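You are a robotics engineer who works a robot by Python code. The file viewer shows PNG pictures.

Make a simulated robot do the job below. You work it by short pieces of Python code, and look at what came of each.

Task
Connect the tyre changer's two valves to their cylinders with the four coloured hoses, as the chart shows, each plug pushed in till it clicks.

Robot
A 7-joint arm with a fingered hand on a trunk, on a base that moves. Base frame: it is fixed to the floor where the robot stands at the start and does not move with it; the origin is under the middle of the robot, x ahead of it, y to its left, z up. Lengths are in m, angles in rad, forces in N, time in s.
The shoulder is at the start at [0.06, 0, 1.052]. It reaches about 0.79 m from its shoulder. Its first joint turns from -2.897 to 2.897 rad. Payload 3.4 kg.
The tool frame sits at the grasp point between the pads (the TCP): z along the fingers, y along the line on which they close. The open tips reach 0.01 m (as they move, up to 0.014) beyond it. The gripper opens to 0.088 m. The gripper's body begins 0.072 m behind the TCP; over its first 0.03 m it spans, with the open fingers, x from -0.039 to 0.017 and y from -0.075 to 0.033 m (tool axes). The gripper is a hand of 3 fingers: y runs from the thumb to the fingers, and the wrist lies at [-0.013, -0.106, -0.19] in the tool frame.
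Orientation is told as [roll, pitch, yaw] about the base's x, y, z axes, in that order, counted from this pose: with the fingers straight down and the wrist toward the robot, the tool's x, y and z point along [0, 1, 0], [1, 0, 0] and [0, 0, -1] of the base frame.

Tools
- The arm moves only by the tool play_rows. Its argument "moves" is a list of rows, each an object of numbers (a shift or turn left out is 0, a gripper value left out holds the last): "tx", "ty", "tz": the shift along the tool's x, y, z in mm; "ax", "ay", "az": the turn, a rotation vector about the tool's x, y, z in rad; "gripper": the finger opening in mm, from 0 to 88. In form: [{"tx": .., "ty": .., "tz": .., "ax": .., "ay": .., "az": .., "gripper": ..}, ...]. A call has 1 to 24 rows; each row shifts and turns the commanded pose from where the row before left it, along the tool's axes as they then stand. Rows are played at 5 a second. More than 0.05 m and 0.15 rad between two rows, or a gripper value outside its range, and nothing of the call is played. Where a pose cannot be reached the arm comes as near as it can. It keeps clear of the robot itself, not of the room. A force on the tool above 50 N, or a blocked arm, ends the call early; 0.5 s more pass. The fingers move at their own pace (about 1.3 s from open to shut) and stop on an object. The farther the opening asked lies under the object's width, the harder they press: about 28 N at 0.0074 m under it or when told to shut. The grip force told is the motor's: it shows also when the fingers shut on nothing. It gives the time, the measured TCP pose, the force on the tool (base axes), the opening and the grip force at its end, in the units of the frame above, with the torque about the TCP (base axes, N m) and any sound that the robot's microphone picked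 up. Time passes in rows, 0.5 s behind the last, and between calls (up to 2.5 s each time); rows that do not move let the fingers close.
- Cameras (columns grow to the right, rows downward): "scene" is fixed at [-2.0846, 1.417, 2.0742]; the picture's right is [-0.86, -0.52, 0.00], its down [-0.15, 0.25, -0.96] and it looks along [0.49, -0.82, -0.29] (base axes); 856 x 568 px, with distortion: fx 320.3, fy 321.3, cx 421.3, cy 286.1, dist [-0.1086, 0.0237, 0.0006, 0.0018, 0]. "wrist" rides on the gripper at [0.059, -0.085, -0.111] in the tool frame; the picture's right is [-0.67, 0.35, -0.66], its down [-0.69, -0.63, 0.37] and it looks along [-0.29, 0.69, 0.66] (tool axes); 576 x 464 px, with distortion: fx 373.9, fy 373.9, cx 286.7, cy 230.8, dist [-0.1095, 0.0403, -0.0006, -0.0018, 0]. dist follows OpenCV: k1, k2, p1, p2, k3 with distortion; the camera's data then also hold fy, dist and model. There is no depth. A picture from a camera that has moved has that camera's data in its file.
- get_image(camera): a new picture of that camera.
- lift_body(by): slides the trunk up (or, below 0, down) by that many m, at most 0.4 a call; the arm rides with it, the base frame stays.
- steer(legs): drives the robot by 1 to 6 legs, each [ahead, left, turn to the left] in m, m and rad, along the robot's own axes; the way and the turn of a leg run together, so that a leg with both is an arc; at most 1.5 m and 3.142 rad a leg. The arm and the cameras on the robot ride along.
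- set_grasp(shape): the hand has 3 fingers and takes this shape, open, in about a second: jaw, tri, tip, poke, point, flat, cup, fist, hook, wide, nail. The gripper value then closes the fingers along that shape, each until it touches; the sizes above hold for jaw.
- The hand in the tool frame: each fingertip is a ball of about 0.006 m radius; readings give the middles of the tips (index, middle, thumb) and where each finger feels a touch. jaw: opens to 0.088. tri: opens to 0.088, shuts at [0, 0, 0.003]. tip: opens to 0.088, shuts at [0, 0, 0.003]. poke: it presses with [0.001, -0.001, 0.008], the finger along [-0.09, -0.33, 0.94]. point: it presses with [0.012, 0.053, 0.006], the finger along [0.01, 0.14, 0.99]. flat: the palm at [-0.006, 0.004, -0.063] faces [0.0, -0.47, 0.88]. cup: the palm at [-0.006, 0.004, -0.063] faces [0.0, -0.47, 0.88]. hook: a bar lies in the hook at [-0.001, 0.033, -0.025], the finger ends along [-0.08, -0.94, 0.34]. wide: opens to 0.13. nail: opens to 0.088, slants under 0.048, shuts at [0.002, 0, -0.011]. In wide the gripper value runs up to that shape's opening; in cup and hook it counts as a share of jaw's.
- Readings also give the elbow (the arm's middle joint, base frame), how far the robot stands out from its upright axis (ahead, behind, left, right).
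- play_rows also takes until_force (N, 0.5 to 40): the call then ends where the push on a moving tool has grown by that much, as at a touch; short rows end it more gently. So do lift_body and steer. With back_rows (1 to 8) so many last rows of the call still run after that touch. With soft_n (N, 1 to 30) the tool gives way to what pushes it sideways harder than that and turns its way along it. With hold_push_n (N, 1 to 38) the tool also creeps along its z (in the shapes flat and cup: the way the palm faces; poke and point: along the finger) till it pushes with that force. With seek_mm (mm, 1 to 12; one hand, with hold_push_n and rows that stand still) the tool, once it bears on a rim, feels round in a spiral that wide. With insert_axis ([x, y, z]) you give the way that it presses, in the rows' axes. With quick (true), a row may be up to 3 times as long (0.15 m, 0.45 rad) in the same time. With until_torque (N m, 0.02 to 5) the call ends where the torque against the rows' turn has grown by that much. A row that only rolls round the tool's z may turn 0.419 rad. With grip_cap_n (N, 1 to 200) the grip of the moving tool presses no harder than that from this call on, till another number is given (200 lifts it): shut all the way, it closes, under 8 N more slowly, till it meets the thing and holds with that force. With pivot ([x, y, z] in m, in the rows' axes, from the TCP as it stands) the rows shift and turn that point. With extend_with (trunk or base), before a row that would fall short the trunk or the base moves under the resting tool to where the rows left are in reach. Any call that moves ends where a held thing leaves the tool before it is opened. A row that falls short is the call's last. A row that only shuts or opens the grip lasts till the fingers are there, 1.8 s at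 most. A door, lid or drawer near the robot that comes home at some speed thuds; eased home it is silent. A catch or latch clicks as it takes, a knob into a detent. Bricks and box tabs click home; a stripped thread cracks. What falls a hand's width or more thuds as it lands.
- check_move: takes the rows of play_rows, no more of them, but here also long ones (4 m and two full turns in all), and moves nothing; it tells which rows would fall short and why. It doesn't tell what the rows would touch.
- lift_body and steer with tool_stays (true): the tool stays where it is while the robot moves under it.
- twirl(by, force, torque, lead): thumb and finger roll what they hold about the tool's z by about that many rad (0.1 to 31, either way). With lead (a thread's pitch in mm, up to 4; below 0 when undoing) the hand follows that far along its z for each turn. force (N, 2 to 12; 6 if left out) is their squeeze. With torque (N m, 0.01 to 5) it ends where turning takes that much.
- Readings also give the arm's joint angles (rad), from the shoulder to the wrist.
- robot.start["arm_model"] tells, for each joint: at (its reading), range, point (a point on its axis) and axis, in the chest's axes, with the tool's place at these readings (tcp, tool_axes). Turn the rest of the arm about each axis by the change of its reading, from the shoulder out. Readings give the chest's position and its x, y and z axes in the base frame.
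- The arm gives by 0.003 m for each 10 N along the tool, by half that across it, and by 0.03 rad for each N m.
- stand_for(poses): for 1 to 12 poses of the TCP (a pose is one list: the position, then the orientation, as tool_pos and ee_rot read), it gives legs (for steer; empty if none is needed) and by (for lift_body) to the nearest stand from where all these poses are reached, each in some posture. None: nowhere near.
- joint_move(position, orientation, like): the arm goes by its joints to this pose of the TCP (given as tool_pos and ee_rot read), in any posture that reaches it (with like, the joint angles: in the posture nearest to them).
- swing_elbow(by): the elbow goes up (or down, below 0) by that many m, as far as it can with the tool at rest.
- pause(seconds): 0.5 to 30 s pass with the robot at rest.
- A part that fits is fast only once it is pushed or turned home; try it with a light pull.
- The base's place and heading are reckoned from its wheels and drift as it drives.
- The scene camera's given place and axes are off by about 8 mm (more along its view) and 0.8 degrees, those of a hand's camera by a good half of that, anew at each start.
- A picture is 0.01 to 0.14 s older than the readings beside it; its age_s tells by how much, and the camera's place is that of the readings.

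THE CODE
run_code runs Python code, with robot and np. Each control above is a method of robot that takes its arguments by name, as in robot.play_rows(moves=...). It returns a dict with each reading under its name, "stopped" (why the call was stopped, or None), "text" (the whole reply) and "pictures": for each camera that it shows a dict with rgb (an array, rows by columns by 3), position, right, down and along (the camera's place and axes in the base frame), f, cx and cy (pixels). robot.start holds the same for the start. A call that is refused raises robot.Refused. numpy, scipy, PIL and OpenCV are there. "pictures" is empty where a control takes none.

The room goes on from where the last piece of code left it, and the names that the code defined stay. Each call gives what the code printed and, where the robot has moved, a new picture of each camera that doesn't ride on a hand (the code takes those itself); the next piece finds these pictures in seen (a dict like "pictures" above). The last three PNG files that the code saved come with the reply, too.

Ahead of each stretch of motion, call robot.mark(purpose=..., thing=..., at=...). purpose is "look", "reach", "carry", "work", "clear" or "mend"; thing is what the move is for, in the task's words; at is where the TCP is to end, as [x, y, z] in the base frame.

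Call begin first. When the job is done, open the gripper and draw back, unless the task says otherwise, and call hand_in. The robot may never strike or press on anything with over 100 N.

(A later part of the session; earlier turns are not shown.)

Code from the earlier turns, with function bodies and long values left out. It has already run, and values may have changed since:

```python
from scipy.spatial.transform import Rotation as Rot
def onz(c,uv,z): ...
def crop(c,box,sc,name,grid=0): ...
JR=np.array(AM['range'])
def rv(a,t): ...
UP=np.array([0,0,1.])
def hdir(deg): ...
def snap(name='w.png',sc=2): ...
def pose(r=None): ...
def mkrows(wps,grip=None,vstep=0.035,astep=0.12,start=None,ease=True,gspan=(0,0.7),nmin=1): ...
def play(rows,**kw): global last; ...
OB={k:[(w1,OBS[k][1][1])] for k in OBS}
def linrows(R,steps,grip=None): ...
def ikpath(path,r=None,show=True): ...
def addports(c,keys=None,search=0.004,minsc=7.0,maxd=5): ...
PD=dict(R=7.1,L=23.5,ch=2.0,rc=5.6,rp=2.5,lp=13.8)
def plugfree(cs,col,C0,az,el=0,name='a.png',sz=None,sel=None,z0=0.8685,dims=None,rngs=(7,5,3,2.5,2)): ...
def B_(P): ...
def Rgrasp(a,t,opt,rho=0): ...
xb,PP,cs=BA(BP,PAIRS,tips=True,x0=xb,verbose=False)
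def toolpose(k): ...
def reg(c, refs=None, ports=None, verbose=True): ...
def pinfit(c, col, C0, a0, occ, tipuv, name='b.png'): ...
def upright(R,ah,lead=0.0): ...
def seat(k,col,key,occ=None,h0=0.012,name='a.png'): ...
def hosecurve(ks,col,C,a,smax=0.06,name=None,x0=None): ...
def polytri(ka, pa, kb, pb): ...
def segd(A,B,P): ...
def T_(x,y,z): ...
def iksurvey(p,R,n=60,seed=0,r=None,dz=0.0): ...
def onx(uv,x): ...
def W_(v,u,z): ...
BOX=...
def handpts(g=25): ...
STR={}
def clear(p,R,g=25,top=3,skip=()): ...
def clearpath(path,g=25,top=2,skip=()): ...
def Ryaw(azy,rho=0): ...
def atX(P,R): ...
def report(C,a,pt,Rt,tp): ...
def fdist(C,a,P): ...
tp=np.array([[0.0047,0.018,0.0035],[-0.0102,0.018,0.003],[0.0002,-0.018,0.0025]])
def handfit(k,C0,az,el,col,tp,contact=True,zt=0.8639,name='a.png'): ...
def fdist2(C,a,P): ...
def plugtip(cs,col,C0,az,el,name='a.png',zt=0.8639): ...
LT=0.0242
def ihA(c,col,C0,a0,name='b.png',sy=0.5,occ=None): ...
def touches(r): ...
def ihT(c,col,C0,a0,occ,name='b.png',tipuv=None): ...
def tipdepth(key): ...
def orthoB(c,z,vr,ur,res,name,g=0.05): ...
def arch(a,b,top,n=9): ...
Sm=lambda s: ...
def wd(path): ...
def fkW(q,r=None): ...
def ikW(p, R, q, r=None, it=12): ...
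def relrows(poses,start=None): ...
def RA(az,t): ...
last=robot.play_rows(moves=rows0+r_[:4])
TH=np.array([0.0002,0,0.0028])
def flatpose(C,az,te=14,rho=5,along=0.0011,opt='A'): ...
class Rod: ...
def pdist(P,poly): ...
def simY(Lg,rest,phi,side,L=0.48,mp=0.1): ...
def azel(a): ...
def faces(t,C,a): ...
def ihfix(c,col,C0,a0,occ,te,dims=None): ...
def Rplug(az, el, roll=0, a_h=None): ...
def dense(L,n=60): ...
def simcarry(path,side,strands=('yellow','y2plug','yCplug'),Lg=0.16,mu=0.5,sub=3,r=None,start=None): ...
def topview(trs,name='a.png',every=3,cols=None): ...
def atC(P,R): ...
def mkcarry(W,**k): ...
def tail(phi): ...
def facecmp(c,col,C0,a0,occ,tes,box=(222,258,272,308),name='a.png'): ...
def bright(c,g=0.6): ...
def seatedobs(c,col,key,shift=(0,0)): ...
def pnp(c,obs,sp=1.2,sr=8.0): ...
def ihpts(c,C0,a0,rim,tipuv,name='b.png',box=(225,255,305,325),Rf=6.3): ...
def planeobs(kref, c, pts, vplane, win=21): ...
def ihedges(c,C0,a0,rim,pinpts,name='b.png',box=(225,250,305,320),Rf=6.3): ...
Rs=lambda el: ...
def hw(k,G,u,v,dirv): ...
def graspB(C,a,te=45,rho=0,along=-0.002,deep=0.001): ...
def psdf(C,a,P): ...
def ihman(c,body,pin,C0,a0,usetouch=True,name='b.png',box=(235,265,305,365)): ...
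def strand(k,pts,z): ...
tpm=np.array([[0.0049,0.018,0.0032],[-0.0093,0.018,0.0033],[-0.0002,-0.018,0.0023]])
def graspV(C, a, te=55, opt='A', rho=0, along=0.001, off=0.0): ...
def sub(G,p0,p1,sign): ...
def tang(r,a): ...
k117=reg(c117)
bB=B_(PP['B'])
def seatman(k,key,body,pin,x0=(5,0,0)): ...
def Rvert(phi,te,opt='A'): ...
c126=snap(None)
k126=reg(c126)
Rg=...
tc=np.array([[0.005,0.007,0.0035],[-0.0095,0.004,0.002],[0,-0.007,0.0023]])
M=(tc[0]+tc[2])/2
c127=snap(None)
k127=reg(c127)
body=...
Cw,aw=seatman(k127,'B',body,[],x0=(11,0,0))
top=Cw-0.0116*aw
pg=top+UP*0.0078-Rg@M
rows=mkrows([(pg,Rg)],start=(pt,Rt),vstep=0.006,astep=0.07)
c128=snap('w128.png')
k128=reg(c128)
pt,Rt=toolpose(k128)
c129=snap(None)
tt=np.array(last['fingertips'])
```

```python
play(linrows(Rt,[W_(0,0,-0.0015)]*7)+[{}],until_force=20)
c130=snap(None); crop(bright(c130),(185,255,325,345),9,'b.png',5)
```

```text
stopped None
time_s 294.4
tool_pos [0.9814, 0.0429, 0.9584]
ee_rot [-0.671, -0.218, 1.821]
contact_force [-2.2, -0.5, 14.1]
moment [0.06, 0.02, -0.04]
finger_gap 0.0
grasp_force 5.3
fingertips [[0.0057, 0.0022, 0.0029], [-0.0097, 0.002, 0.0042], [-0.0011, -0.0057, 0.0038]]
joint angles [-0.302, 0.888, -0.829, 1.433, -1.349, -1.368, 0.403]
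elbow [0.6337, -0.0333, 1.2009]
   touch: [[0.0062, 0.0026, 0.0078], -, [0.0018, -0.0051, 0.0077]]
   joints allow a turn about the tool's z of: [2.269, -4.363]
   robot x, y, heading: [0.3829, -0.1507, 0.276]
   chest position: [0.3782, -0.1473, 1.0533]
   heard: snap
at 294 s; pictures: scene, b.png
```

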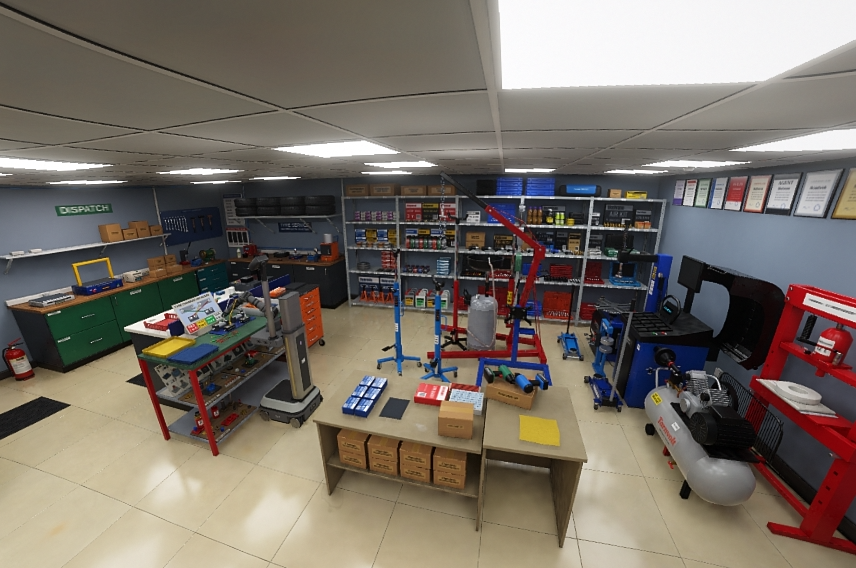

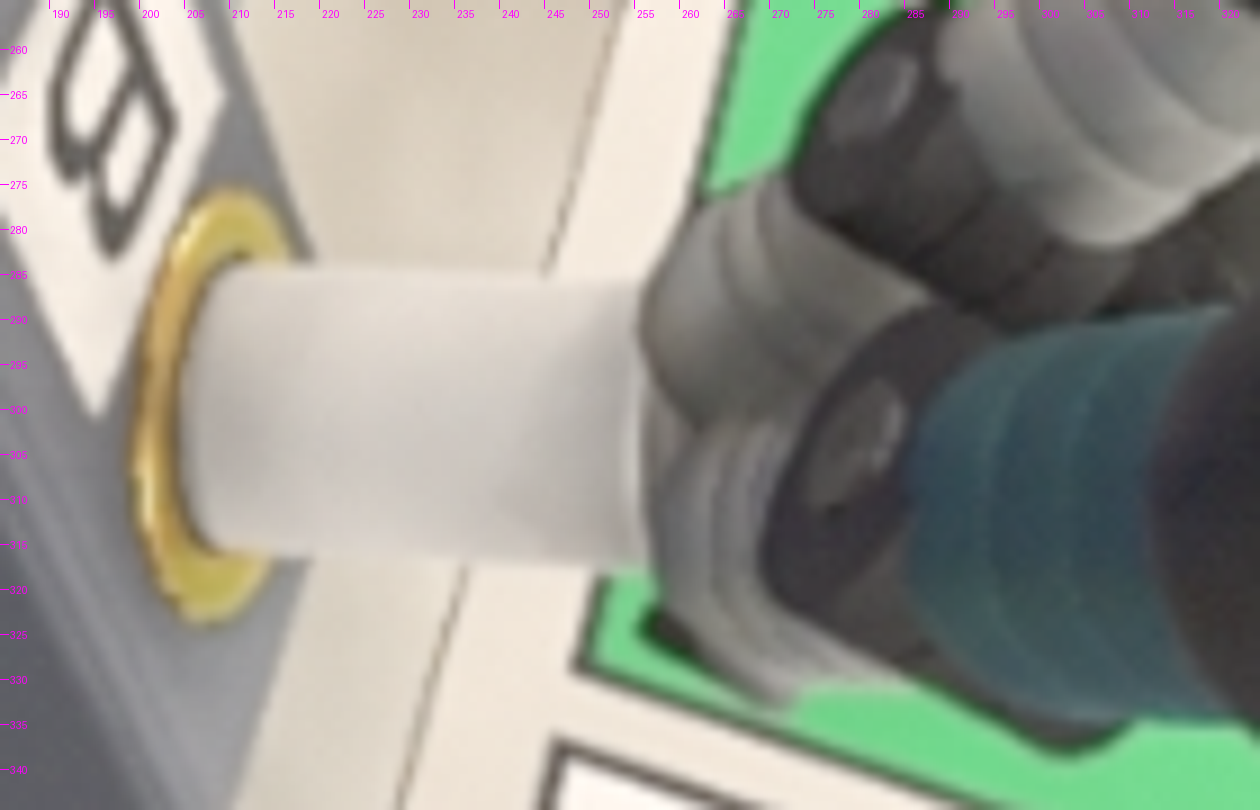

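```python
play(linrows(Rt,[W_(0,0,0.003)]*4)+[{},{}],grip_cap_n=10)
c131=snap(None); crop(bright(c131),(185,255,325,345),9,'b.png',5); crop(robot.get_image(camera='scene')['pictures']['scene'],(200,275,285,350),12,'c.png',10)
```

```text
stopped None
time_s 296.1
tool_pos [0.9837, 0.042, 0.9622]
ee_rot [-0.66, -0.208, 1.817]
contact_force [-2.8, -2.5, -3.6]
moment [-0.09, 0.02, 0.0]
finger_gap 0.0
grasp_force 10.0
fingertips [[0.0029, -0.0029, 0.0009], [-0.0114, 0.0035, 0.004], [-0.0009, -0.0052, 0.0029]]
joint angles [-0.304, 0.88, -0.834, 1.426, -1.367, -1.367, 0.426]
elbow [0.6303, -0.0325, 1.2005]
   mean force: [-2.27, -2.65, -3.06]
   joints allow a turn about the tool's z of: [4.887, -4.363]
   robot x, y, heading: [0.3829, -0.1507, 0.276]
   chest position: [0.379, -0.1472, 1.0534]
at 296 s; pictures: scene, b.png, c.png
```

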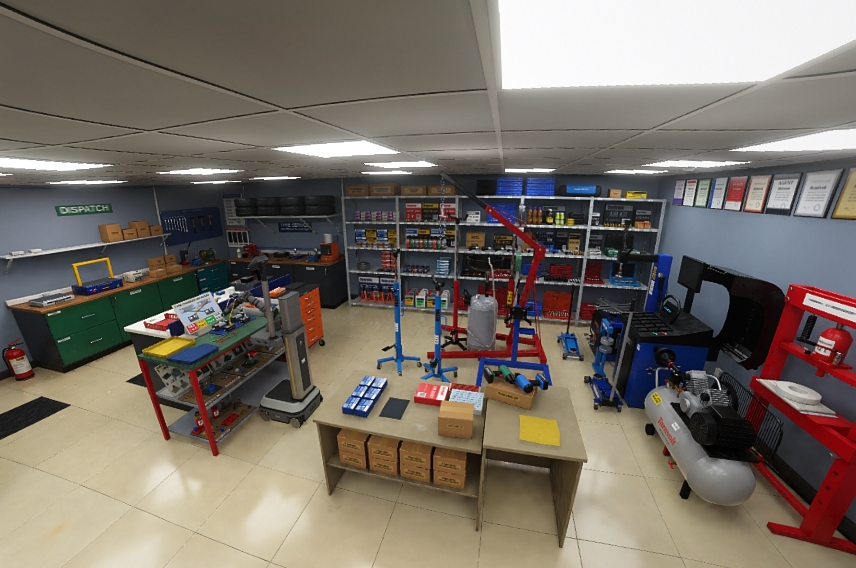

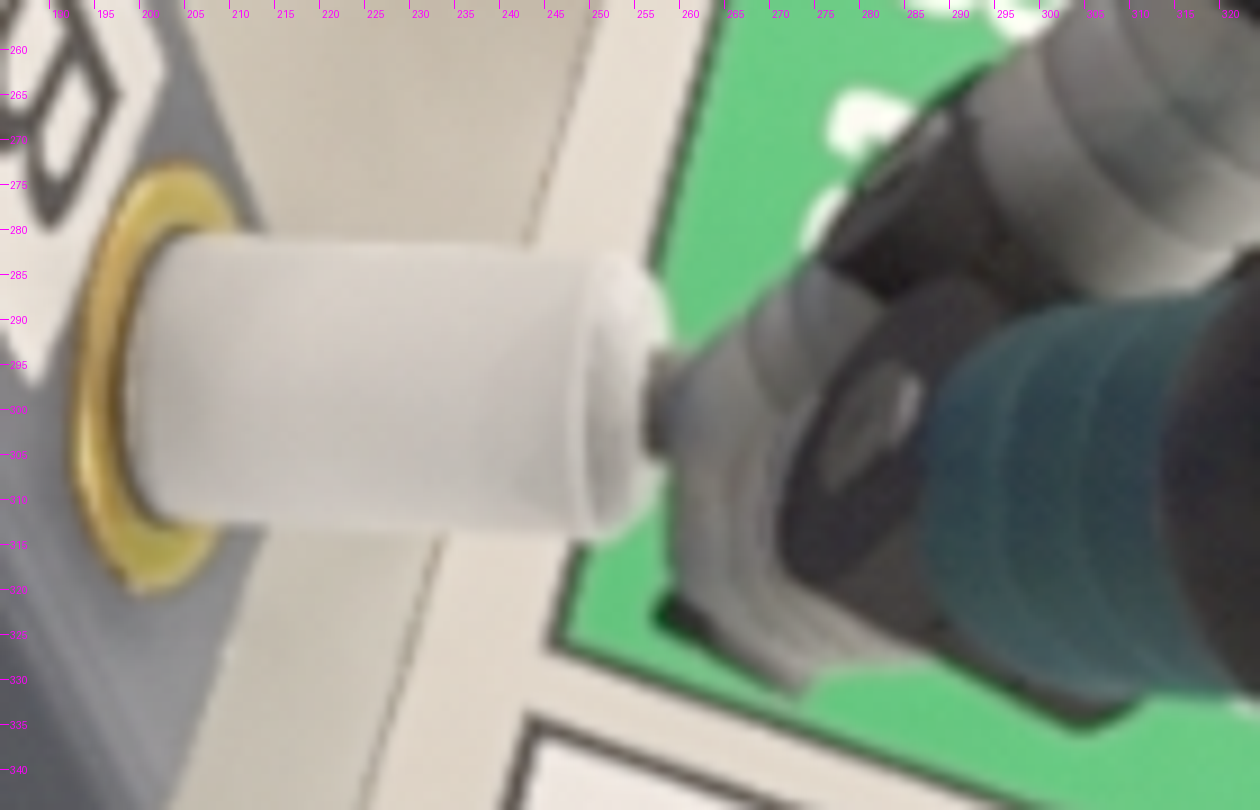

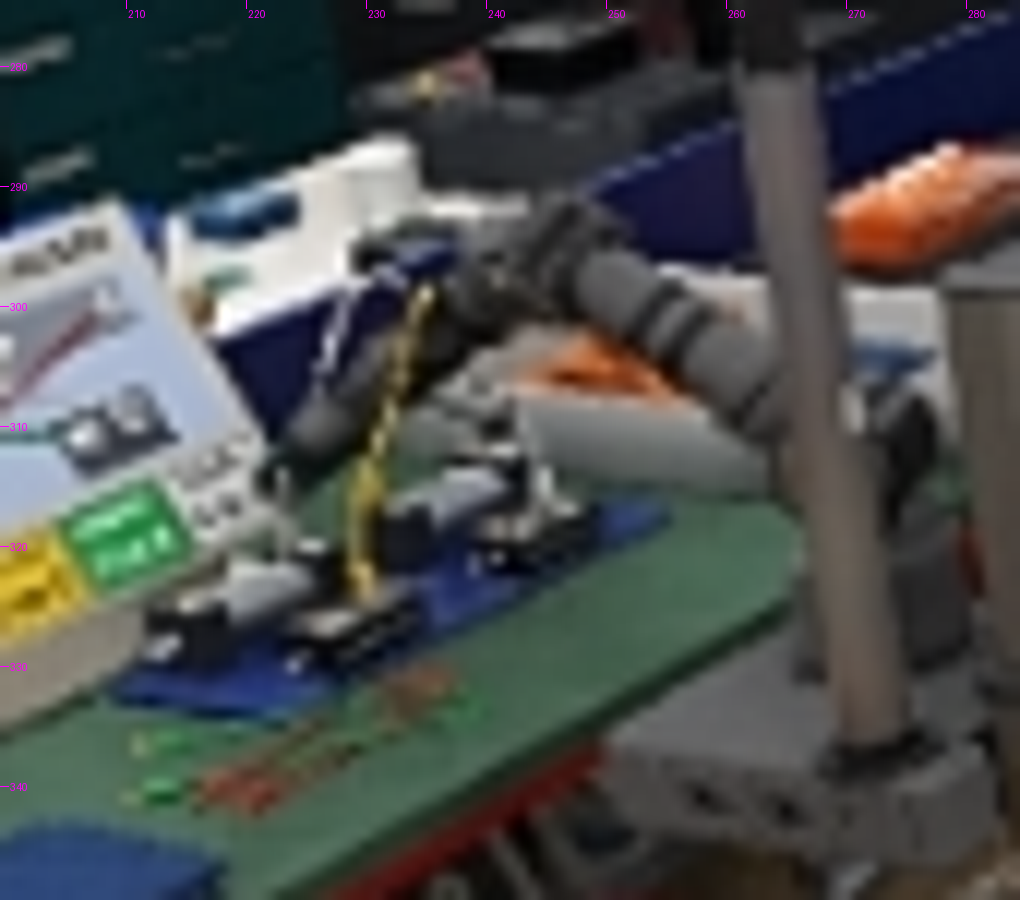

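```python
addports(c131,['A'],maxd=14); k131=reg(c131); pt,Rt=toolpose(k131)
kk=dict(k117); kk.pop('occ',None)
Cg,azg,elg=plugfree(kk,'green',onz(kk,np.array([336.,145.]),0.8685),33+16,3,name='a.png',sz=4e-4,sel=4,rngs=(4,3,2.5,2)); print(B_(Cg),azg-16,elg)
Cg2,azg2,elg2=plugfree(kk,'green',onz(kk,np.array([227.,84.]),0.8685),35+16,3,name=None,sz=4e-4,sel=4,rngs=(4,3,2.5,2)); print(B_(Cg2),azg2-16,elg2)
for uv in ((111,90),(186,96)):
    Cr,azr,elr=plugfree(kk,'red',onz(kk,np.array(uv,float),0.8685),90+16,0,name=None,sz=1e-3,sel=6,rngs=(4,3,2.5,2)); print(B_(Cr),azr-16,elr)
pg,Rg=flatpose(Cg,azg,te=11,rho=2)
print('pick'); iksurvey(pg,Rg,n=40); wd([(pg,Rg)])
for phi in (100,112):
    Ri=Rvert(phi,6); pi=PP['A']+UP*0.02; print('A',phi,clear(pi,Ri,8,3)); iksurvey(pi,Ri,n=40); wd([(pi,Ri)])
print(JR)
```

```text
A [257.2 156.3] [ 0.6 -1.1] 8.67 7.6 True
reg [ 0.3 -1.2 -0.4 -1.7  0.  -0.4] [91, 197, 169, 139] 1 tool [0.9833 0.042  0.9619] read [0.9837 0.042  0.9622]
plug [0.8181 0.2329 0.8685] az 65.5 el 0.1 err 0.224 []
[ 0.8506 -0.0016  0.8685] 49.53001715295146 0.05190422571989303
plug [0.7438 0.2837 0.8684] az 71.6 el 0.5 err 0.262 []
[0.7932 0.0677 0.8684] 55.59999854124602 0.5204286801784982
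plug [0.6689 0.25   0.8684] az 106.4 el 0.2 err 0.143 []
[0.7119 0.056  0.8684] 90.3691564651884 0.2019671929156134
plug [0.713  0.2589 0.8685] az 107.4 el -0.9 err 0.137 []
[0.7567 0.0524 0.8685] 91.3837259825973 -0.9205408362819965
pick
[-1.3   0.91 -0.86  1.6  -0.03  0.58  1.56] margin 0.97 elbow [0.46 0.09 1.2 ] wrist [0.7  0.24 1.05]
[-0.77  0.7  -0.12  1.6  -0.89  0.75  2.1 ] margin 0.9 elbow [0.54 0.03 1.23] wrist [0.7  0.24 1.05]
[-0.12  0.85  0.76  1.6   1.66 -1.13 -0.85] margin 0.88 elbow [ 0.62 -0.03  1.21] wrist [0.7  0.24 1.05]
[-1.49  1.2  -1.24  1.6   0.68  0.67  1.1 ] margin 0.86 elbow [0.42 0.12 1.14] wrist [0.7  0.24 1.05]
[-0.54  0.7   0.18  1.6   2.04 -0.86 -0.94] margin 0.83 elbow [0.57 0.01 1.23] wrist [0.7  0.24 1.05]
[-0.47  0.71  0.27  1.6  -1.16  0.89  2.22] margin 0.78 elbow [0.57 0.01 1.23] wrist [0.7  0.24 1.05]
[-1.55  1.41 -1.43  1.6  -2.11 -0.81 -2.23] margin 0.65 elbow [0.41 0.13 1.09] wrist [0.7  0.24 1.05]
[ 1.68 -1.13  1.97  1.6   0.55  0.64  1.18] margin 0.33 elbow [0.43 0.11 1.15] wrist [0.7  0.24 1.05]
[ 1.62 -1.29  1.82  1.6  -2.31 -0.72 -2.13] margin 0.18 elbow [0.41 0.12 1.12] wrist [0.7  0.24 1.05]
[ 2.01 -0.79  2.53  1.6   2.73 -0.61 -1.32] margin 0.03 elbow [0.49 0.07 1.22] wrist [0.7  0.24 1.05]
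wrist-shoulder [0.448]
A 100 [(np.float64(8.3), 'table', 'cam'), (np.float64(8.8), 'cylAB', 'index'), (np.float64(20.8), 'chart', 'middle')]
[-0.91  1.28 -0.65  0.97 -1.03  1.09  0.57] margin 0.78 elbow [0.55 0.1  1.1 ] wrist [0.78 0.28 0.98]
[-0.69  1.19 -0.17  0.97 -1.48  1.27  0.64] margin 0.73 elbow [0.59 0.08 1.12] wrist [0.78 0.28 0.98]
[-1.07  1.46 -1.09  0.97 -0.51  0.95  0.4 ] margin 0.59 elbow [0.52 0.12 1.07] wrist [0.78 0.28 0.98]
[-0.62  1.18 -0.02  0.97  1.54 -1.33 -2.5 ] margin 0.5 elbow [0.6  0.07 1.12] wrist [0.78 0.28 0.98]
[ 2.17 -1.33  2.35  0.97  2.26 -1.04 -2.61] margin 0.14 elbow [0.54 0.11 1.09] wrist [0.78 0.28 0.98]
[-0.14  1.99  2.06  0.97  2.59  1.72 -0.04] margin 0.07 elbow [ 0.65 -0.    0.96] wrist [0.78 0.28 0.98]
[ 2.09 -1.44  2.11  0.97 -0.58  0.96  0.43] margin 0.03 elbow [0.53 0.12 1.07] wrist [0.78 0.28 0.98]
[-1.06  2.   -2.08  0.97 -2.32 -1.02  3.  ] margin 0.0 elbow [0.52 0.1  0.96] wrist [0.78 0.28 0.98]
wrist-shoulder [0.538]
A 112 [(np.float64(8.3), 'table', 'cam'), (np.float64(8.5), 'cylAB', 'index'), (np.float64(17.7), 'plate', 'cam')]
[-0.69  1.01 -0.15  1.32 -1.72  1.12  0.86] margin 0.89 elbow [0.58 0.06 1.16] wrist [0.75 0.24 0.98]
[-1.1   1.2  -0.82  1.32 -1.16  0.77  0.8 ] margin 0.86 elbow [0.51 0.11 1.13] wrist [0.75 0.24 0.98]
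[-0.66  1.   -0.1   1.32  1.39 -1.14 -2.29] margin 0.71 elbow [0.58 0.06 1.16] wrist [0.75 0.24 0.98]
[-1.28  1.5  -1.25  1.32 -0.47  0.56  0.48] margin 0.56 elbow [0.47 0.13 1.06] wrist [0.75 0.24 0.98]
[ 2.02 -1.23  2.27  1.32  2.04 -0.74 -2.36] margin 0.23 elbow [0.51 0.11 1.12] wrist [0.75 0.24 0.98]
[ 1.94 -1.33  2.11  1.32 -0.88  0.66  0.69] margin 0.14 elbow [0.49 0.12 1.1 ] wrist [0.75 0.24 0.98]
[ 0.1   2.02  1.87  1.32  2.7   1.65 -0.08] margin 0.04 elbow [ 0.67 -0.06  0.95] wrist [0.75 0.24 0.98]
[-1.27  2.04 -1.9   1.32 -2.24 -0.66  2.82] margin 0.02 elbow [0.47 0.11 0.95] wrist [0.75 0.24 0.98]
wrist-shoulder [0.494]
[[-2.86234  2.86234]
 [-1.46608  2.05949]
 [-2.56563  2.56563]
 [ 0.03491  2.56563]
 [-2.86234  2.86234]
 [-2.00713  2.00713]
 [-3.00197  3.00197]]
at 296 s; pictures: a.png
```

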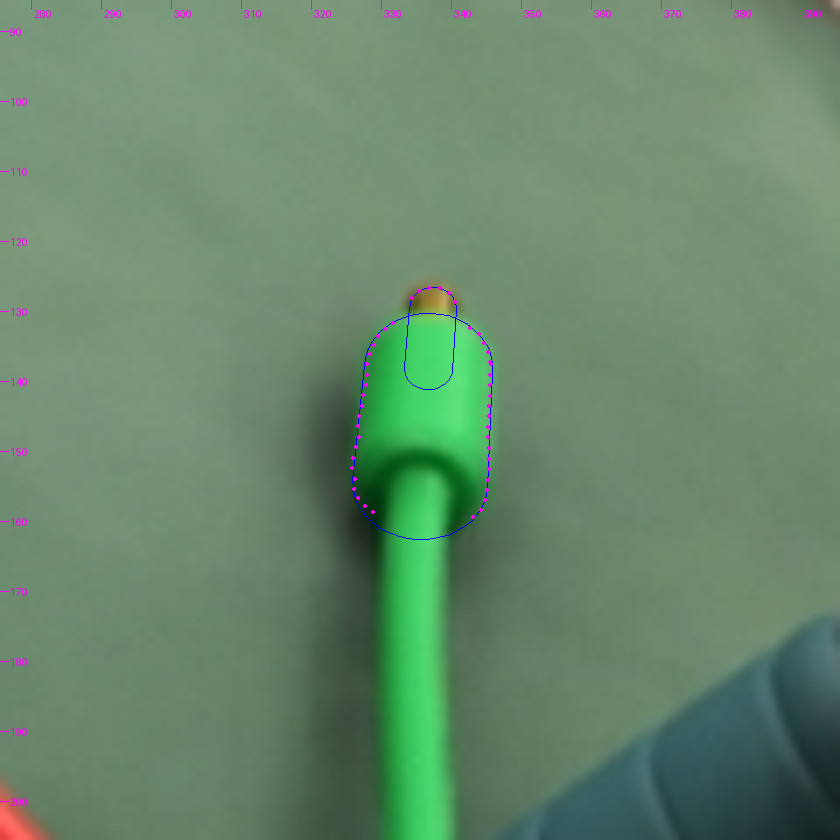

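```python
wp=[(W_(0.938,-0.243,0.975),Rvert(178,44)),(W_(0.875,-0.277,0.98),Rvert(176,38)),(W_(0.785,-0.275,0.975),Rvert(160,52))]
rows=[dict(gripper=24),{}]+mkrows(wp,start=(pt,Rt),vstep=0.02,astep=0.08); path=mkrows.path
print(len(rows)); ikpath(path[::2]); clearpath(path[::2],24); wd(path)
ck=robot.check_move(moves=rows)['text']; print(ck)
robot.mark(purpose='clear',thing="white hose plug in port B",at=[float(x) for x in wp[-1][0]])
if ck.startswith('every'): play(rows)
c132=snap('w132.png'); crop(robot.get_image(camera='scene')['pictures']['scene'],(200,275,285,350),12,'c.png',10)
```

```text
16
[-0.27  0.82 -0.75  1.45 -1.44 -1.29  0.39] 0.0 0.0 elbow [ 0.63 -0.04  1.21] wrist [ 0.91 -0.11  1.1 ]
[-0.32  0.72 -0.76  1.57 -1.49 -1.18  0.27] 0.0 0.0 elbow [ 0.61 -0.04  1.23] wrist [ 0.89 -0.11  1.11]
[-0.37  0.61 -0.78  1.72 -1.49 -1.11  0.12] 0.0 0.0 elbow [ 0.59 -0.05  1.25] wrist [ 0.86 -0.12  1.11]
[-0.35  0.49 -0.79  1.9  -1.48 -1.1  -0.04] 0.0 0.0 elbow [ 0.57 -0.07  1.27] wrist [ 0.82 -0.15  1.11]
[-0.39  0.36 -0.82  2.06 -1.51 -1.03 -0.08] 0.0 0.0 elbow [ 0.54 -0.08  1.29] wrist [ 0.79 -0.16  1.11]
[-0.48  0.19 -0.88  2.19 -1.62 -0.87  0.06] 0.0 0.0 elbow [ 0.51 -0.1   1.31] wrist [ 0.76 -0.16  1.12]
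[-0.55 -0.   -0.9   2.31 -1.77 -0.67  0.24] 0.0 0.0 elbow [ 0.47 -0.13  1.31] wrist [ 0.72 -0.15  1.13]
[ 0.9562 -0.2314  0.9641] [(np.float64(26.4), 'cylAB', 'thumb'), (np.float64(29.2), 'yellow', 'palm')]
[ 0.9471 -0.2374  0.9718] [(np.float64(15.5), 'yellow', 'palm'), (np.float64(35.2), 'cylAB', 'index')]
[ 0.9293 -0.2488  0.9765] [(np.float64(4.7), 'yellow', 'palm'), (np.float64(38.6), 'cylAB', 'index')]
[ 0.8955 -0.2697  0.9794] [(np.float64(19.7), 'yellow', 'indexP'), (np.float64(45.2), 'cylAB', 'index')]
[ 0.8615 -0.2789  0.9799] [(np.float64(25.0), 'yellow', 'middle'), (np.float64(58.1), 'y2plug', 'index')]
[ 0.827  -0.281   0.9787] [(np.float64(37.6), 'yellow', 'middle'), (np.float64(67.5), 'y2plug', 'index')]
[ 0.7933 -0.2771  0.9759] [(np.float64(56.6), 'yellow', 'middle'), (np.float64(72.9), 'V12', 'index')]
wrist-shoulder [0.475, 0.466, 0.455, 0.441, 0.427, 0.41, 0.391, 0.372, 0.356, 0.342, 0.327, 0.311, 0.298, 0.291]
every row is in reach
fingertips at the last pose, as now bent (base frame): [[0.828, -0.049, 0.974], [0.841, -0.043, 0.98], [0.832, -0.051, 0.975]]
stopped None
time_s 301.5
tool_pos [0.8303, -0.0471, 0.9749]
ee_rot [-0.663, -0.006, 1.503]
contact_force [0.4, -0.3, -0.2]
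moment [0.02, 0.04, -0.02]
finger_gap 0.0235
grasp_force 0.1
fingertips [[0.0049, 0.0181, 0.0035], [-0.0101, 0.0184, 0.0032], [0.0, -0.0181, 0.0028]]
joint angles [-1.042, -0.154, -1.337, 2.337, -1.922, -0.532, 0.349]
elbow [0.4586, -0.1699, 1.3117]
   joints allow a turn about the tool's z of: [0.175, -4.189]
   robot x, y, heading: [0.3829, -0.1507, 0.276]
   chest position: [0.3785, -0.1472, 1.0533]
at 301 s; pictures: scene, w132.png, c.png
```

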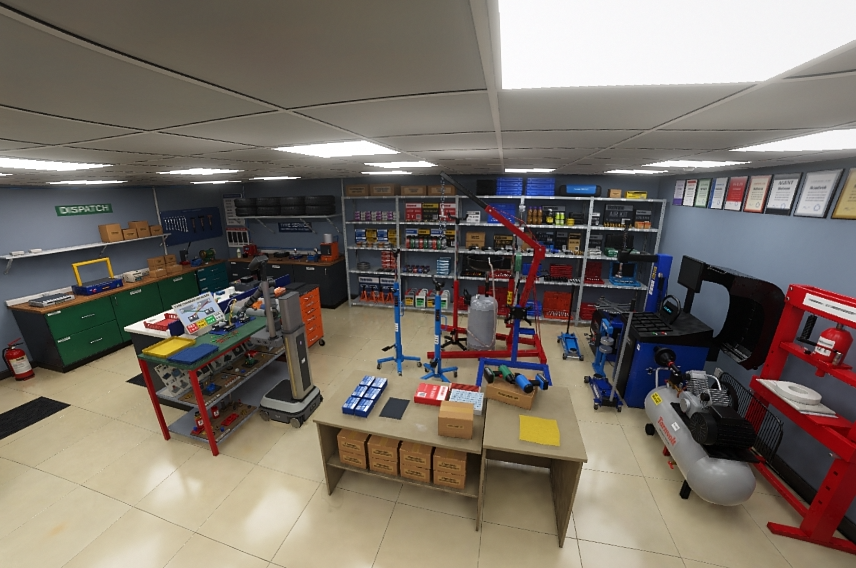

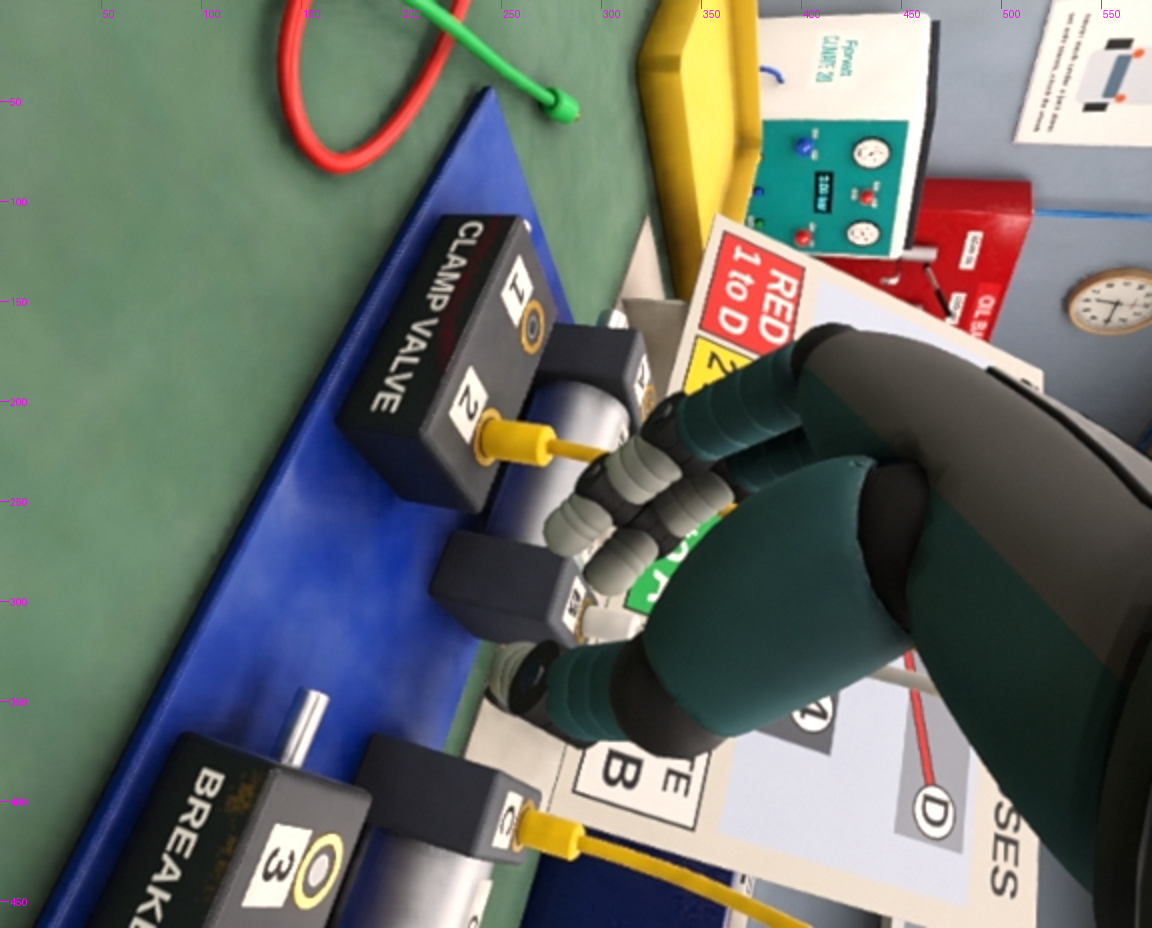

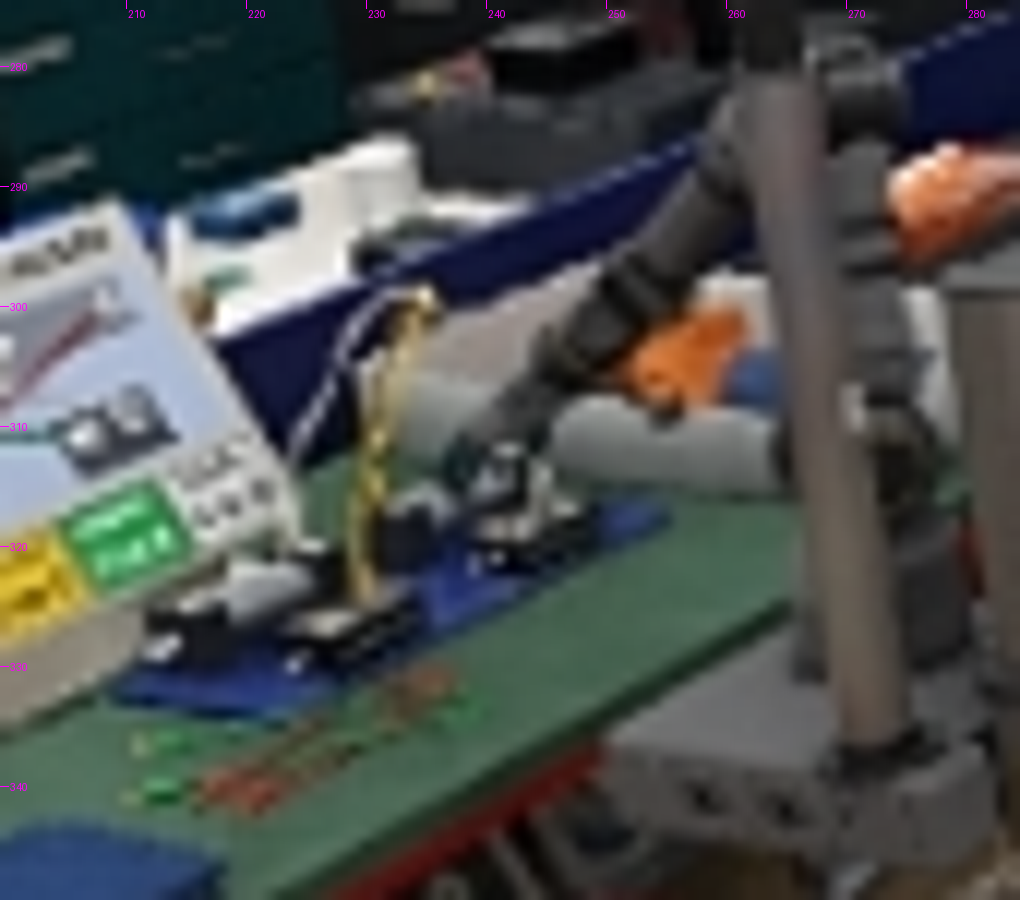

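```python
addports(c132,['p1','p3'],maxd=14); k132=reg(c132); pt,Rt=toolpose(k132)
kk=dict(k117); kk.pop('occ',None)
Cg,azg,elg=plugfree([kk,k132],'green',Cg,azg,0,name=None,sz=4e-4,sel=3,rngs=(5,3,2.5,2)); print(B_(Cg),azg-16,elg)
STR['yellow0']=STR.pop('yellow') if 'yellow0' not in STR else STR['yellow0']; Y0=STR.pop('yellow0')
Yl=Y0[0].copy(); h=np.clip((Yl[:,2]-0.94)/0.2,0,1); Yl+=np.outer(h**1.5,W_(-0.045,-0.025,-0.015)); STR['yellow']=(Yl,0.003)
STR['wBplug']=(np.array([PP['B'],PP['B']+UP*0.025]),0.007)
STR['white']=(np.array([W_(0.856,-0.40,0.93),W_(0.856,-0.40,0.99),W_(0.865,-0.38,1.06),W_(0.88,-0.33,1.11),W_(0.91,-0.28,1.11),W_(0.945,-0.245,1.05),W_(0.958,-0.231,0.98),W_(0.959,-0.23,0.95)]),0.003)
pg,Rg=flatpose(Cg,azg,te=12,rho=2); pv=pg-Rg[:,2]*0.035
q0=np.array(last['joint angles']); 
for qs in ((-0.77,0.7,-0.12,1.6,-0.89,0.75,2.1),(-1.1,0.75,-0.6,1.6,-0.35,0.6,1.8)):
    q1,e,er,_=ikW(pv,Rg,qs,it=30); print(q1.round(2),e,er)
    for s_ in np.linspace(0,1,9):
        q=q0*(1-s_)+q1*s_; p,R=fkW(q); print('  ',q.round(2),B_(p).round(3),azel(R[:,2]),azel(R[:,0]),clear(p,R,24,1))
```

```text
p1 [265.9 163.1] [ 2.8 -2.4] 8.82 8.9 True
p3 [158.8 434.8] [ 4.5 -4.5] 9.02 8.3 True
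reg [ 0.5 -1.9 -1.2 -1.3  1.2 -1.9] [250, 47, 63, 20] 2 tool [ 0.8304 -0.0482  0.9754] read [ 0.8303 -0.0471  0.9749]
plug [0.8181 0.233  0.8686] az 65.1 el -0.7 err 0.211 []
[ 0.8506 -0.0015  0.8686] 49.14532584053909 -0.7177935058008104
[-2.06  0.61 -1.6   2.36 -2.74 -0.84  2.5 ] 1.2719202621569003e-16 2.6780748156539514e-16
Traceback (most recent call last):
  File "code253", line 14, in <module>
    q=q0*(1-s_)+q1*s_; p,R=fkW(q); print('  ',q.round(2),B_(p).round(3),azel(R[:,2]),azel(R[:,0]),clear(p,R,24,1))
                                                                        ~~~~^^^^^^^^
  File "code144", line 4, in azel
    def azel(a): return round(np.degrees(np.arctan2(a[1],a[0]))-16),round(np.degrees(np.arcsin(a[2])))
                                                                    ~~~~~^^^^^^^^^^^^^^^^^^^^^^^^^^^^^
ValueError: cannot convert float NaN to integer
at 301 s; pictures: none, as the robot has not moved
```

```python
q0=np.array(robot.start['arm_model']['at'],float); print(q0)
qa=np.array(last['joint angles']); p,R=fkW(qa); print(p,last['tool_pos'],Rot.from_matrix(R.T@pose()[1]).magnitude())
def azel(a): return round(np.degrees(np.arctan2(a[1],a[0]))-16),round(np.degrees(np.arcsin(np.clip(a[2],-1,1))))
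for qs in ((-0.77,0.7,-0.12,1.6,-0.89,0.75,2.1),(-1.1,0.75,-0.6,1.6,-0.35,0.6,1.8)):
    qb,e,er,_=ikW(pv,Rg,qs); print(qb.round(2),e,er)
    for s_ in np.linspace(0,1,9):
        q=qa*(1-s_)+qb*s_; p,R=fkW(q); print('  ',q.round(2),B_(p).round(3),azel(R[:,2]),azel(R[:,0]),clear(p,R,24,1))
```

```text
[ 0.08919 -0.14643 -0.05603  1.62298  0.09372  1.02643 -0.1693 ]
[ 0.83012869 -0.04755892  0.97576994] [0.8303, -0.0471, 0.9749] 0.0029170985380733323
[-0.76  0.59 -0.11  1.65 -0.87  0.78  2.06] 1.6653345369377348e-16 2.3763749748711037e-16
   [-1.04 -0.15 -1.34  2.34 -1.92 -0.53  0.35] [ 0.785 -0.274  0.976] (-20, -52) (160, -38) [(np.float64(50.5), 'yellow', 'middle')]
   [-1.01 -0.06 -1.18  2.25 -1.79 -0.37  0.56] [ 0.823 -0.267  0.998] (-30, -53) (145, -37) [(np.float64(9.4), 'yellow', 'middleP')]
   [-0.97  0.03 -1.03  2.16 -1.66 -0.2   0.78] [ 0.854 -0.246  1.014] (-37, -55) (129, -35) [(np.float64(-8.4), 'yellow', 'palm')]
   [-0.94  0.13 -0.88  2.08 -1.53 -0.04  0.99] [ 0.877 -0.213  1.02 ] (-39, -58) (115, -29) [(np.float64(-8.3), 'yellow', 'thumb')]
   [-0.9   0.22 -0.72  1.99 -1.4   0.12  1.21] [ 0.892 -0.174  1.016] (-38, -63) (102, -21) [(np.float64(27.2), 'yellow', 'thumb')]
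   [-0.87  0.31 -0.57  1.91 -1.27  0.29  1.42] [ 0.897 -0.13   1.   ] (-31, -69) (90, -11) [(np.float64(68.0), 'cylAB', 'thumb')]
   [-0.83  0.41 -0.42  1.82 -1.13  0.45  1.64] [ 0.891 -0.086  0.975] (-17, -74) (78, -2) [(np.float64(45.2), 'cylAB', 'middle')]
   [-0.8   0.5  -0.27  1.73 -1.    0.62  1.85] [ 0.874 -0.044  0.942] (8, -78) (65, 7) [(np.float64(38.6), 'cylAB', 'middle')]
   [-0.76  0.59 -0.11  1.65 -0.87  0.78  2.06] [ 0.845 -0.006  0.906] (40, -78) (50, 12) [(np.float64(34.1), 'table', 'middle')]
[-1.17  0.69 -0.65  1.65 -0.42  0.64  1.79] 1.3597399555105182e-16 3.2559926876288214e-16
   [-1.04 -0.15 -1.34  2.34 -1.92 -0.53  0.35] [ 0.785 -0.274  0.976] (-20, -52) (160, -38) [(np.float64(50.5), 'yellow', 'middle')]
   [-1.06 -0.05 -1.25  2.25 -1.73 -0.39  0.53] [ 0.824 -0.27   0.997] (-30, -53) (143, -37) [(np.float64(11.4), 'yellow', 'middleP')]
   [-1.07  0.06 -1.16  2.16 -1.55 -0.24  0.71] [ 0.856 -0.253  1.014] (-36, -55) (127, -33) [(np.float64(-14.3), 'yellow', 'palm')]
   [-1.09  0.16 -1.08  2.08 -1.36 -0.09  0.89] [ 0.88  -0.224  1.023] (-38, -59) (111, -27) [(np.float64(-6.6), 'yellow', 'thenar')]
   [-1.11  0.27 -0.99  1.99 -1.17  0.06  1.07] [ 0.895 -0.187  1.022] (-36, -63) (98, -19) [(np.float64(19.4), 'yellow', 'thumb')]
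   [-1.12  0.38 -0.91  1.91 -0.98  0.2   1.25] [ 0.9   -0.144  1.009] (-29, -69) (87, -10) [(np.float64(61.2), 'yellow', 'thenar')]
   [-1.14  0.48 -0.82  1.82 -0.79  0.35  1.43] [ 0.894 -0.097  0.985] (-15, -74) (76, 0) [(np.float64(54.5), 'cylAB', 'index')]
   [-1.16  0.59 -0.73  1.73 -0.6   0.5   1.61] [ 0.876 -0.051  0.95 ] (9, -77) (63, 8) [(np.float64(37.8), 'cylAB', 'middle')]
   [-1.17  0.69 -0.65  1.65 -0.42  0.64  1.79] [ 0.845 -0.006  0.906] (40, -78) (50, 12) [(np.float64(34.1), 'table', 'middle')]
at 301 s; pictures: none, as the robot has not moved
```

```python
for k,b in BOX.items(): print(k,np.round(b,4).tolist())
for k,(L,r) in STR.items(): print(k,r,[tuple(np.round(B_(p),3)) for p in L])
for k,v in PP.items(): print(k,B_(v))
print(TH,tp,tpm,PD,LT)
print(last['text'])
g=robot.get_image(camera='scene'); cs=g['pictures']['scene']
crop(cs,(180,255,310,365),8,'s.png',10)
crop(c132,(0,0,576,464),2,'w.png',50)
```

```text
table [[0.592, 1.3], [-1.0, 1.2], [0.5, 0.8615]]
chart [[1.02, 1.15], [-0.309, 0.0], [0.86, 1.2]]
plate [[0.8105, 0.99], [-0.491, -0.056], [0.86, 0.868]]
V12 [[0.818, 0.87], [-0.222, -0.127], [0.86, 0.9045]]
V34 [[0.817, 0.87], [-0.421, -0.323], [0.86, 0.9047]]
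sp12 [[0.839, 0.849], [-0.127, -0.103], [0.883, 0.893]]
sp34 [[0.839, 0.849], [-0.323, -0.302], [0.883, 0.893]]
cylAB [[0.914, 0.975], [-0.245, -0.096], [0.86, 0.9266]]
cylCD [[0.914, 0.975], [-0.45, -0.303], [0.86, 0.9266]]
tray [[0.7, 1.1], [-0.9, -0.546], [0.86, 0.946]]
cloth [[0.61, 0.83], [0.135, 0.45], [0.86, 0.885]]
y2plug 0.007 [(np.float64(0.856), np.float64(-0.2), np.float64(0.905)), (np.float64(0.856), np.float64(-0.2), np.float64(0.927))]
yCplug 0.007 [(np.float64(0.959), np.float64(-0.319), np.float64(0.927)), (np.float64(0.959), np.float64(-0.319), np.float64(0.949))]
w4plug 0.007 [(np.float64(0.855), np.float64(-0.4), np.float64(0.905)), (np.float64(0.855), np.float64(-0.4), np.float64(0.93))]
yellow 0.003 [(np.float64(0.856), np.float64(-0.2), np.float64(0.93)), (np.float64(0.848), np.float64(-0.211), np.float64(1.019)), (np.float64(0.843), np.float64(-0.233), np.float64(1.075)), (np.float64(0.848), np.float64(-0.259), np.float64(1.11)), (np.float64(0.862), np.float64(-0.284), np.float64(1.125)), (np.float64(0.885), np.float64(-0.306), np.float64(1.118)), (np.float64(0.912), np.float64(-0.319), np.float64(1.089)), (np.float64(0.938), np.float64(-0.324), np.float64(1.038)), (np.float64(0.958), np.float64(-0.319), np.float64(0.952))]
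wBplug 0.007 [(np.float64(0.96), np.float64(-0.229), np.float64(0.926)), (np.float64(0.96), np.float64(-0.229), np.float64(0.952))]
white 0.003 [(np.float64(0.856), np.float64(-0.4), np.float64(0.93)), (np.float64(0.856), np.float64(-0.4), np.float64(0.99)), (np.float64(0.865), np.float64(-0.38), np.float64(1.06)), (np.float64(0.88), np.float64(-0.33), np.float64(1.11)), (np.float64(0.91), np.float64(-0.28), np.float64(1.11)), (np.float64(0.945), np.float64(-0.245), np.float64(1.05)), (np.float64(0.958), np.float64(-0.231), np.float64(0.98)), (np.float64(0.959), np.float64(-0.23), np.float64(0.95))]
p1 [ 0.8558 -0.1484  0.9046]
p2 [ 0.8557 -0.1998  0.9047]
p3 [ 0.8556 -0.3479  0.9047]
p4 [ 0.8553 -0.3997  0.9048]
A [ 0.9595 -0.1097  0.9266]
B [ 0.9596 -0.2293  0.9265]
C [ 0.9592 -0.3191  0.9267]
D [ 0.959  -0.4389  0.9267]
yf [ 0.7424 -0.4347  0.8699]
yn [ 0.7009 -0.4283  0.8687]
plateFR [ 0.8099 -0.4919  0.8681]
[0.0002 0.     0.0028] [[ 0.0047  0.018   0.0035]
 [-0.0102  0.018   0.003 ]
 [ 0.0002 -0.018   0.0025]] [[ 0.0049  0.018   0.0032]
 [-0.0093  0.018   0.0033]
 [-0.0002 -0.018   0.0023]] {'R': 6.8, 'L': 23.3, 'ch': 1.7, 'rc': 5.4, 'rp': 2.55, 'lp': 12.5} 0.0242
time_s: 301.5
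tool_pos: [0.8303, -0.0471, 0.9749]
ee_rot: [-0.663, -0.006, 1.503]
contact_force: [0.4, -0.3, -0.2]
moment: [0.02, 0.04, -0.02]
finger_gap: 0.0235
grasp_force: 0.1
shape: jaw
fingertips: [[0.0049, 0.0181, 0.0035], [-0.0101, 0.0184, 0.0032], [0.0, -0.0181, 0.0028]]
joint angles: [-1.042, -0.154, -1.337, 2.337, -1.922, -0.532, 0.349]
elbow: [0.4586, -0.1699, 1.3117]
joints allow a turn about the tool's z of: [0.175, -4.189]
trunk travel left (down, up): [-0.527, 0.063]
robot x, y, heading: [0.3829, -0.1507, 0.276]
stands out: [0.486, 0.273, 0.261, 0.277]
chest position: [0.3785, -0.1472, 1.0533]
chest axes: [[0.9613, 0.2756, 0.0005], [-0.2756, 0.9613, -0.0004], [-0.0006, 0.0002, 1.0]]
at 301 s; pictures: s.png, w.png
```

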